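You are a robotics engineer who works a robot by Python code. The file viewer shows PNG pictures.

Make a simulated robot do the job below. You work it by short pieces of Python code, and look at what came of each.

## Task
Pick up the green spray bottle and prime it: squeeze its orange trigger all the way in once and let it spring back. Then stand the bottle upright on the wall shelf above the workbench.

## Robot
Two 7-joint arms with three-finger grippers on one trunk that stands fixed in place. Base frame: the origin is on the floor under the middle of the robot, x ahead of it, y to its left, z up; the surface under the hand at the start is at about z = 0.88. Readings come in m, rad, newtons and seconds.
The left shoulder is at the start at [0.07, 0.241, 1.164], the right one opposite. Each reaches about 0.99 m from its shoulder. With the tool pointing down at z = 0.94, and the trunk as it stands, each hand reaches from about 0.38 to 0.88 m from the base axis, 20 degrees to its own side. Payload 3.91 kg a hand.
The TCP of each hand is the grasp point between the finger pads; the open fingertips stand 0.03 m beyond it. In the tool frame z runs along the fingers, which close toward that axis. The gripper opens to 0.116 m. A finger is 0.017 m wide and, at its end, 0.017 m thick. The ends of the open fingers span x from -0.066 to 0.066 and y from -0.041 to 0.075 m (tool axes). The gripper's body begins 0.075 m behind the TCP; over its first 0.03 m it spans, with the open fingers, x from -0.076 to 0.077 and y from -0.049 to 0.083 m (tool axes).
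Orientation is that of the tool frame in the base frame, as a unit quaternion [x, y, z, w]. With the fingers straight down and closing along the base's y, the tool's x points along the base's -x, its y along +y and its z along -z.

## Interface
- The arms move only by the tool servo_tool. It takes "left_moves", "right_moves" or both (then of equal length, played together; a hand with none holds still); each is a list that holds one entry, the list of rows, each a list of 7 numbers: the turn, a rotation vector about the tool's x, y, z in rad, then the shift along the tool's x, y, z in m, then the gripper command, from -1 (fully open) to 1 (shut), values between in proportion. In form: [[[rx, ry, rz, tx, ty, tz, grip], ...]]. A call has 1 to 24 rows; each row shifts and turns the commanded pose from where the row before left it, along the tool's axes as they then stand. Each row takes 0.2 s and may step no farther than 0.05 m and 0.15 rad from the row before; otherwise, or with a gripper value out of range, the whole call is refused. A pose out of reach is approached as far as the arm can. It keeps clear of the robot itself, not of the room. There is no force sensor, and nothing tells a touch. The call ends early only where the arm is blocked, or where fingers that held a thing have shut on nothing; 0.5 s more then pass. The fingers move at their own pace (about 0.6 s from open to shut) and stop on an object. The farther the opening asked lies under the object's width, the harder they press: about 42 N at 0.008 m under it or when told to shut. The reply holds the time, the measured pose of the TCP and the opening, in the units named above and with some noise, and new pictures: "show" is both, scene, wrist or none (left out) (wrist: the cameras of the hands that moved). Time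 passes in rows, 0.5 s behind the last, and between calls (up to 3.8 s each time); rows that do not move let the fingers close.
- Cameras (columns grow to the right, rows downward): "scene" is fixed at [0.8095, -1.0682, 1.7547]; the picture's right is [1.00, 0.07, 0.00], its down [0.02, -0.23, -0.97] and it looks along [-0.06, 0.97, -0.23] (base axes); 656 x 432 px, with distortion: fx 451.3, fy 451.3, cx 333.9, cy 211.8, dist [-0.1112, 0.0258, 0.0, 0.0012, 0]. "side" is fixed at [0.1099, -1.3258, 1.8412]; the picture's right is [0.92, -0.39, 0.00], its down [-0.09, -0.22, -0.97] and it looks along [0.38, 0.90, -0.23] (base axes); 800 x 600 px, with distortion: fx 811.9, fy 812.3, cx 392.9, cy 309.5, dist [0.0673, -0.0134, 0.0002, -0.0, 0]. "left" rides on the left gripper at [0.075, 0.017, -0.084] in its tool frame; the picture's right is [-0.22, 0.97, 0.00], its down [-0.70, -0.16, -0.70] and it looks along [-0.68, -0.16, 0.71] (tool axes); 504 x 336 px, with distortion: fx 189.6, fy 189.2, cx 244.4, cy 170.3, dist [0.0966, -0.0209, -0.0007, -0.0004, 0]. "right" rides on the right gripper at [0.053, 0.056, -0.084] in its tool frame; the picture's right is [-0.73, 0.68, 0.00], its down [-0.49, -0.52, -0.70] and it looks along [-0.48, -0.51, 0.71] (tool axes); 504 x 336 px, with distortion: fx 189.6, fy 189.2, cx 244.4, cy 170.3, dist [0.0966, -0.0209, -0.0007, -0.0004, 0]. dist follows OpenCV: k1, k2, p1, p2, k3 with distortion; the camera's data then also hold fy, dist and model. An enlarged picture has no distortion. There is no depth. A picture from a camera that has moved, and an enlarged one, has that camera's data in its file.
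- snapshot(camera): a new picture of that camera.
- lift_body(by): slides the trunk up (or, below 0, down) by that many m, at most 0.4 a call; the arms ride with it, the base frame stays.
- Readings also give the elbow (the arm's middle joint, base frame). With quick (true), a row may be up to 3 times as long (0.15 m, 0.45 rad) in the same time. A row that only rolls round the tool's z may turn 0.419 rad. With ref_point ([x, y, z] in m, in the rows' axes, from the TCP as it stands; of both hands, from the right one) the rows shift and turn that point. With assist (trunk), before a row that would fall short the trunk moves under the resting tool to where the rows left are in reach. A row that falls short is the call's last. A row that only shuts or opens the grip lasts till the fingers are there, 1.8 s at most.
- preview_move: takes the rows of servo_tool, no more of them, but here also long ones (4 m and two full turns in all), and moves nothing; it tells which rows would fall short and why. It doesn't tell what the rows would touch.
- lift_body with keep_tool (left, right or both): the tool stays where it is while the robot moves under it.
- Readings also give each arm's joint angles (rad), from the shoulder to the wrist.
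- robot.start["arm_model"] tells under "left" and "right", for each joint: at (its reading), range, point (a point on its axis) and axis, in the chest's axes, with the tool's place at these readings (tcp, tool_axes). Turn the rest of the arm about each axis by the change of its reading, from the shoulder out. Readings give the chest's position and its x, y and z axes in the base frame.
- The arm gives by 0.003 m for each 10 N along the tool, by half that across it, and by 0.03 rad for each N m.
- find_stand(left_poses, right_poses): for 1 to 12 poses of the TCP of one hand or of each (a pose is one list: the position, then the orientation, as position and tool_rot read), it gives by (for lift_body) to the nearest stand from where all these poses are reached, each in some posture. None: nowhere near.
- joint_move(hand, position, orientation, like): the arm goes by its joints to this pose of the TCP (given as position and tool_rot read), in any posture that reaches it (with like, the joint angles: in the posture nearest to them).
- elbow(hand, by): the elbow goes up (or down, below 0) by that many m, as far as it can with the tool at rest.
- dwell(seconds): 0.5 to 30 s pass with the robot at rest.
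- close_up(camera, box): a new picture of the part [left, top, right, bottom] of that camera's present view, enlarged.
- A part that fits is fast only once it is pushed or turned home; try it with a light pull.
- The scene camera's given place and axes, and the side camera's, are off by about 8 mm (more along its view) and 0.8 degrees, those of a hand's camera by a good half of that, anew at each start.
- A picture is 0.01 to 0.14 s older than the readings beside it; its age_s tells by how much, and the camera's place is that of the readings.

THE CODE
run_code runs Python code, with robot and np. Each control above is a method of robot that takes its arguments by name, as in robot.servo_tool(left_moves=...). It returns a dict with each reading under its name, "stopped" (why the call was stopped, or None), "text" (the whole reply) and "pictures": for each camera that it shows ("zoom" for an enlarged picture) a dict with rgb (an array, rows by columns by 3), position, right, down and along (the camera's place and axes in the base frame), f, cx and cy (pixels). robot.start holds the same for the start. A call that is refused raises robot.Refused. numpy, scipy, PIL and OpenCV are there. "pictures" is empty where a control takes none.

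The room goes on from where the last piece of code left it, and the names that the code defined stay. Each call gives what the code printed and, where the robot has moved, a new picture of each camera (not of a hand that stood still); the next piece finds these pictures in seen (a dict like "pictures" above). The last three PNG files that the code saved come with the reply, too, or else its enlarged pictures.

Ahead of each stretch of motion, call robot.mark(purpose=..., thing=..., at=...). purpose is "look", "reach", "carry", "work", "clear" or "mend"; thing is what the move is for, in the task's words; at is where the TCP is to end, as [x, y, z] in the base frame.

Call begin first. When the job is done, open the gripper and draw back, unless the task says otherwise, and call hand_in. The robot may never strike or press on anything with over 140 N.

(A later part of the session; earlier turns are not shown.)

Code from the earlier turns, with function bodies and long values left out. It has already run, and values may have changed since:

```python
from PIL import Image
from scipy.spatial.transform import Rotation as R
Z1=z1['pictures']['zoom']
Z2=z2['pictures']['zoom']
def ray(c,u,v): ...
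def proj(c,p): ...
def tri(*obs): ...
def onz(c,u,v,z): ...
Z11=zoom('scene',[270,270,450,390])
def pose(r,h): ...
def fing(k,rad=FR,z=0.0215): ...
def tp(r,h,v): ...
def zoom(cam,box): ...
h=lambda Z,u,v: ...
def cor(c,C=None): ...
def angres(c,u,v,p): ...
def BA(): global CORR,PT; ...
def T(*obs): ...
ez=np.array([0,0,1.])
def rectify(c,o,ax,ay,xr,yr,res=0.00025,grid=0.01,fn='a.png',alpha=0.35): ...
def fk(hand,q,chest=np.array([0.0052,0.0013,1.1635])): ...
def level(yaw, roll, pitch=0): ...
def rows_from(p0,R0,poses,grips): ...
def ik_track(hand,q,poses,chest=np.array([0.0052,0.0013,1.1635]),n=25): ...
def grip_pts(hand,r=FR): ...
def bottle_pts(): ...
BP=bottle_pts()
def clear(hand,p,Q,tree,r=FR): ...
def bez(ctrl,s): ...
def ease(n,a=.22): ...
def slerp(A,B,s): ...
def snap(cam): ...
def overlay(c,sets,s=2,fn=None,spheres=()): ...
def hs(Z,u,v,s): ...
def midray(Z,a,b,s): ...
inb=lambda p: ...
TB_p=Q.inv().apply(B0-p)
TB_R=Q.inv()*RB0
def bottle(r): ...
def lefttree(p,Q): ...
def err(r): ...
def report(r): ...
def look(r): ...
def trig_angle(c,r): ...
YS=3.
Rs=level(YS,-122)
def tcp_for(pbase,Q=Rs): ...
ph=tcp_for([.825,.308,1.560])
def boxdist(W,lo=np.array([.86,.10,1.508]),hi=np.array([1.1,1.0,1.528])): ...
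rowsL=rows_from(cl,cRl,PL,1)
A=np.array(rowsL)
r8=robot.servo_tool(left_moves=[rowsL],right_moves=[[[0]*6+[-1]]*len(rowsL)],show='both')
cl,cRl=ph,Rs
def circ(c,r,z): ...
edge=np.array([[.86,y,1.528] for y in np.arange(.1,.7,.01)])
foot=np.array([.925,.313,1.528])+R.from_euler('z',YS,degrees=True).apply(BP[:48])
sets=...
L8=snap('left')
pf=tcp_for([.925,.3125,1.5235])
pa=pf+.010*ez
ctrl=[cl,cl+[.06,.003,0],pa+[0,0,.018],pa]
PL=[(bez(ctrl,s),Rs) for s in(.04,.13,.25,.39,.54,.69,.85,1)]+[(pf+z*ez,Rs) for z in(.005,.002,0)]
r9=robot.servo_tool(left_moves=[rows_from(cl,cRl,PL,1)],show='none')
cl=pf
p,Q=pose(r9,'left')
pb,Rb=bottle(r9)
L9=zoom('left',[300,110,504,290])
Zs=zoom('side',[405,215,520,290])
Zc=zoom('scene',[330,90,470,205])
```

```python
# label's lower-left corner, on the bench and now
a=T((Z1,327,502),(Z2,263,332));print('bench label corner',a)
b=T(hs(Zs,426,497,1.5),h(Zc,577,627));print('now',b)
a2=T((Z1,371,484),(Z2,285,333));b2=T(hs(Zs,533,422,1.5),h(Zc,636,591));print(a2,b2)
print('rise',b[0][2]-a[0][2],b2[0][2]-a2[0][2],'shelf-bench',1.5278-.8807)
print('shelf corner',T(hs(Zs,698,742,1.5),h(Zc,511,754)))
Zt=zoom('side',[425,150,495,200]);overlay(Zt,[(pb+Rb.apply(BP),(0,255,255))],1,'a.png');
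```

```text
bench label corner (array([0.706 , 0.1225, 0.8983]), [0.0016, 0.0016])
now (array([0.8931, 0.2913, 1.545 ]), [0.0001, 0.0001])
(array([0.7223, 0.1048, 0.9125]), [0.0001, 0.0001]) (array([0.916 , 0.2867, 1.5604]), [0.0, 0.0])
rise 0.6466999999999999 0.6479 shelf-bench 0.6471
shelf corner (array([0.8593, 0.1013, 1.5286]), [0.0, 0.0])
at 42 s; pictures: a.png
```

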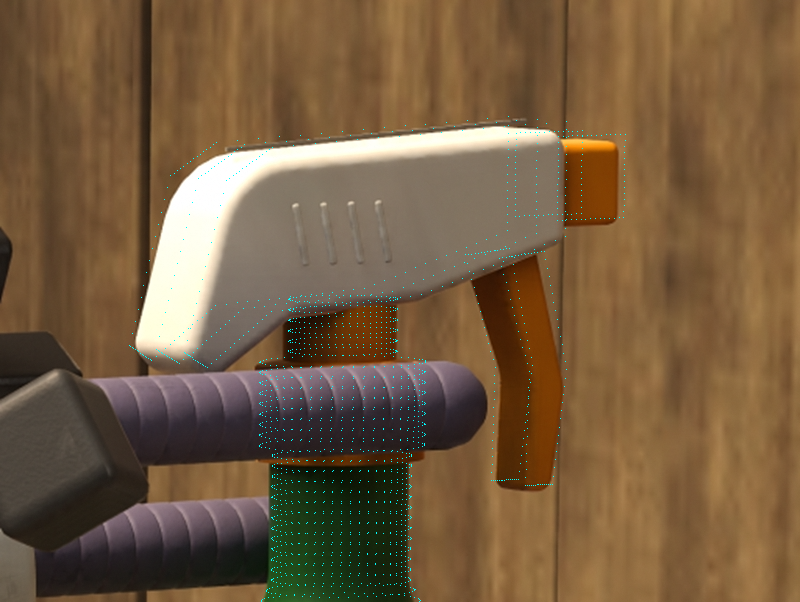

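```python
tz=Rs.apply([0,0,1]);p0=cl+.002*ez
tgt=p0-.17*tz
PL=[(p0,Rs)]*3+[(p0-.17*s*tz,Rs) for s in ease(9,.35)]
robot.mark(purpose='clear',thing='green spray bottle',at=[float(x) for x in tgt])
r10=robot.servo_tool(left_moves=[rows_from(cl,cRl,PL,[.15,-.3,-1]+[-1]*9)],show='none');print(r10['text'])
cl=tgt
Zs2=zoom('side',[320,140,590,320]);overlay(Zs2,sets,1.5,'a.png')
Zc2=zoom('scene',[330,90,470,205]);overlay(Zc2,[],2,'b.png')
Zb=zoom('scene',[270,270,450,390]);Image.fromarray(np.hstack([Z11['rgb'],Zb['rgb']])).save('c.png')
```

```text
t: 45.7
left_position: [0.7419, 0.294, 1.6734]
left_tool_rot: [0.628, -0.327, 0.609, -0.356]
left_finger_gap: 0.1161
left_joint angles: [2.859, 0.698, 0.716, 1.588, 0.918, 0.724, 0.061]
left_elbow: [0.1764, 0.4613, 1.5815]
right_position: [0.7069, -0.0786, 1.3925]
right_tool_rot: [-0.361, 0.608, 0.361, 0.608]
right_finger_gap: 0.1155
right_joint angles: [1.587, 0.969, 1.772, 1.766, 2.452, 0.387, 2.142]
right_elbow: [0.3058, -0.5263, 1.3147]
left joints allow a turn about the tool's z of: [3.142, -3.84]
trunk travel left (down, up): [-0.84, 0.0]
chest position: [0.0044, 0.0003, 1.302]
chest axes: [[1.0, 0.0, -0.0039], [0.0, 1.0, 0.0001], [0.0039, -0.0001, 1.0]]
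at 46 s; pictures: scene, right, left, side, a.png, b.png, c.png
```

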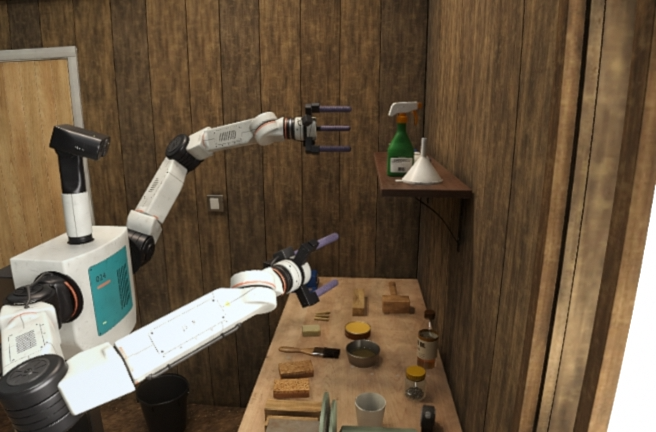

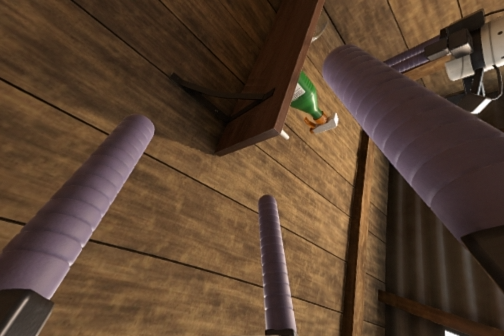

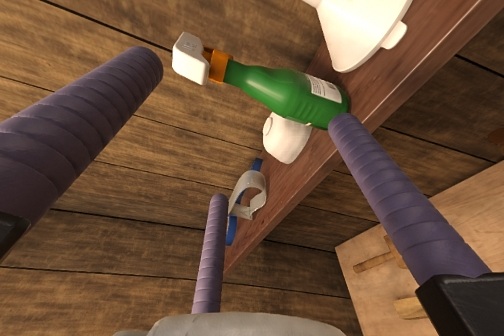

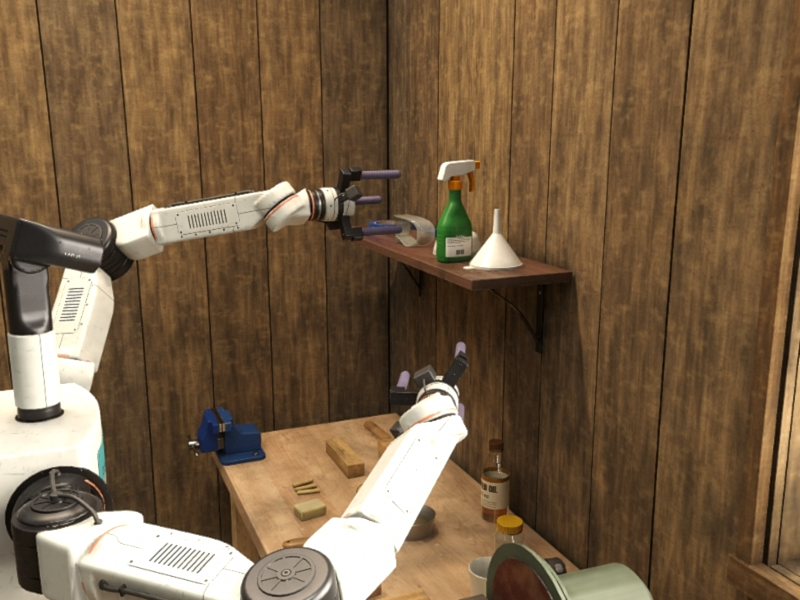

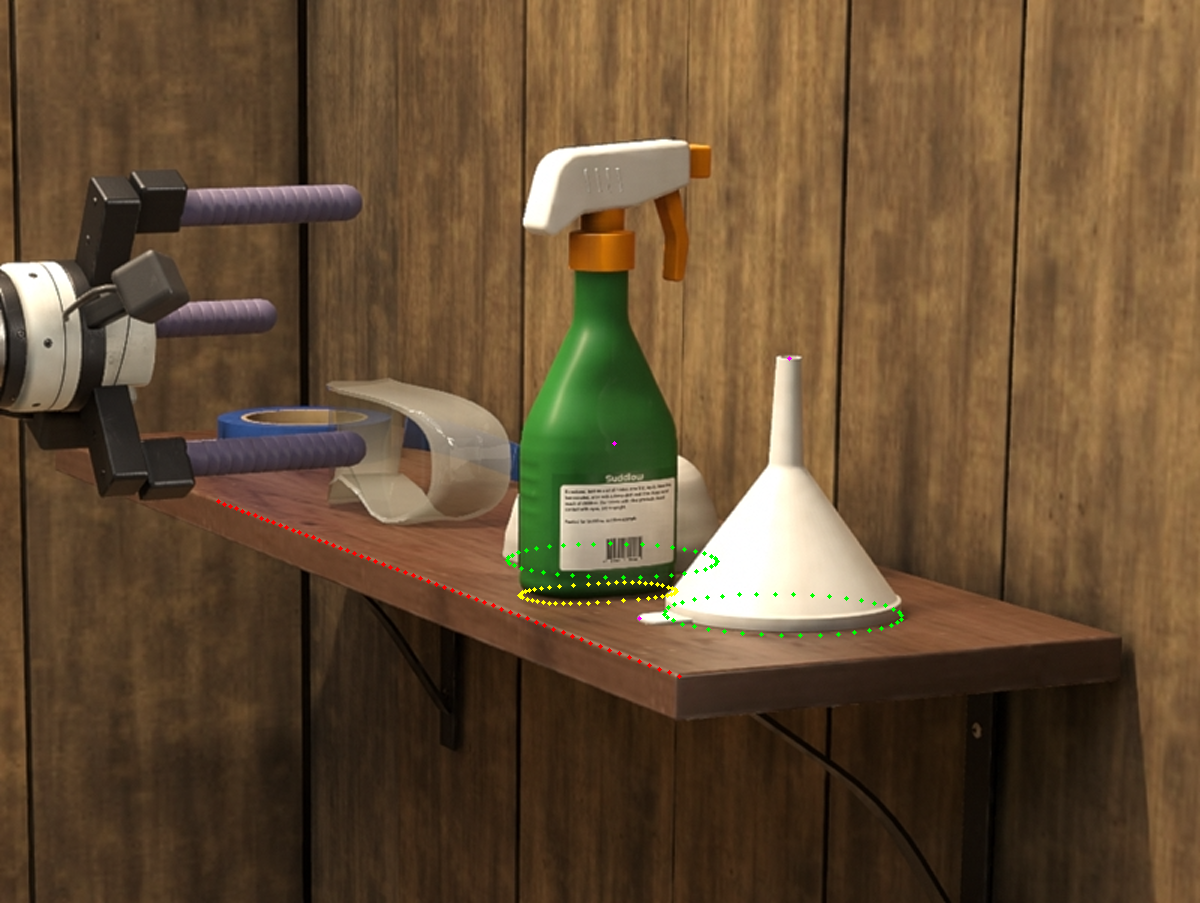

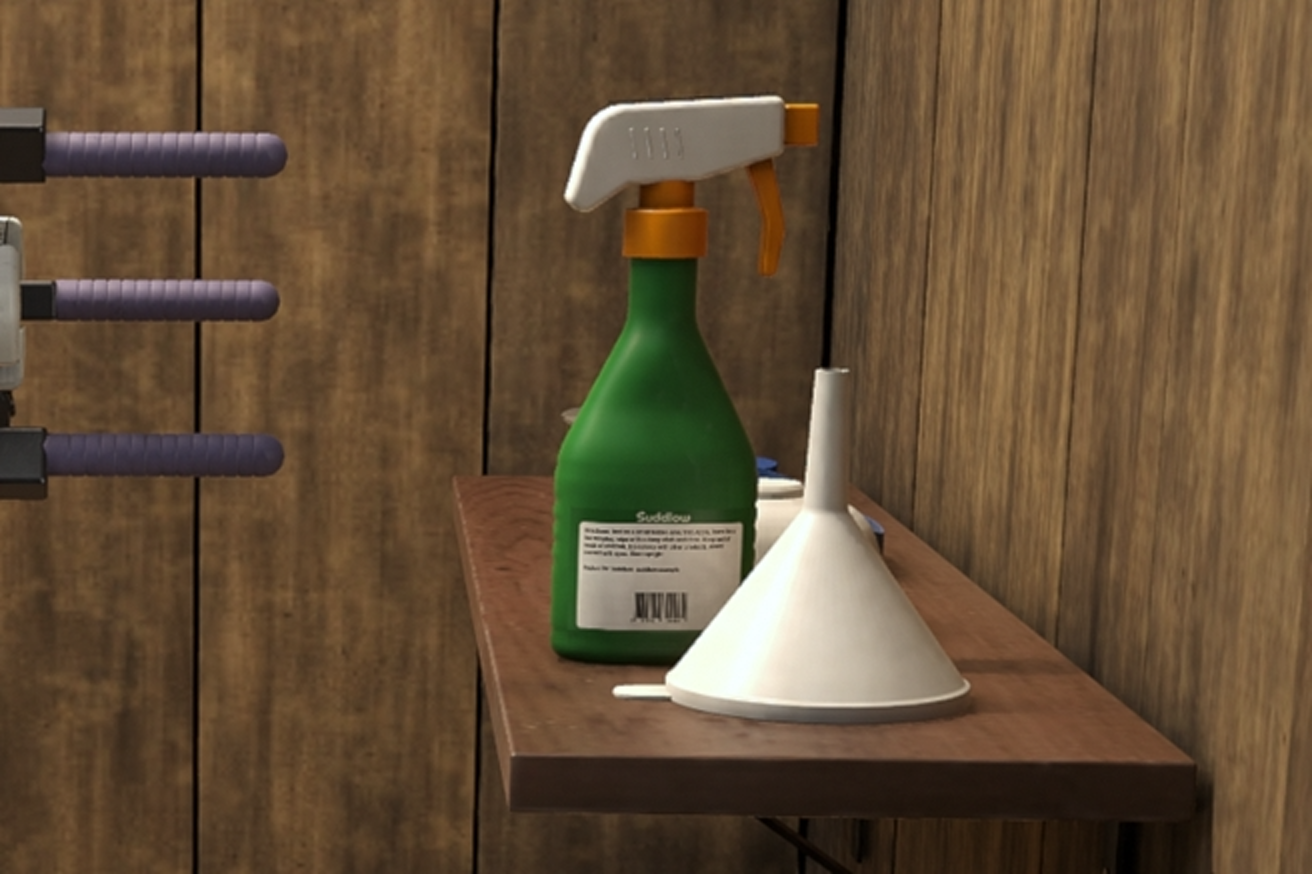

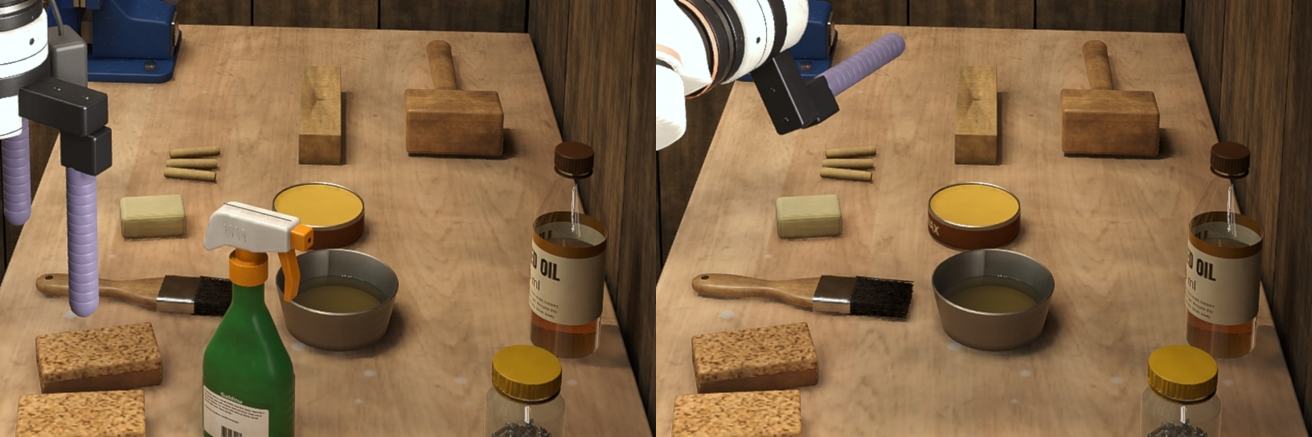

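Request:
hand_in()

```text
Handed in.
```

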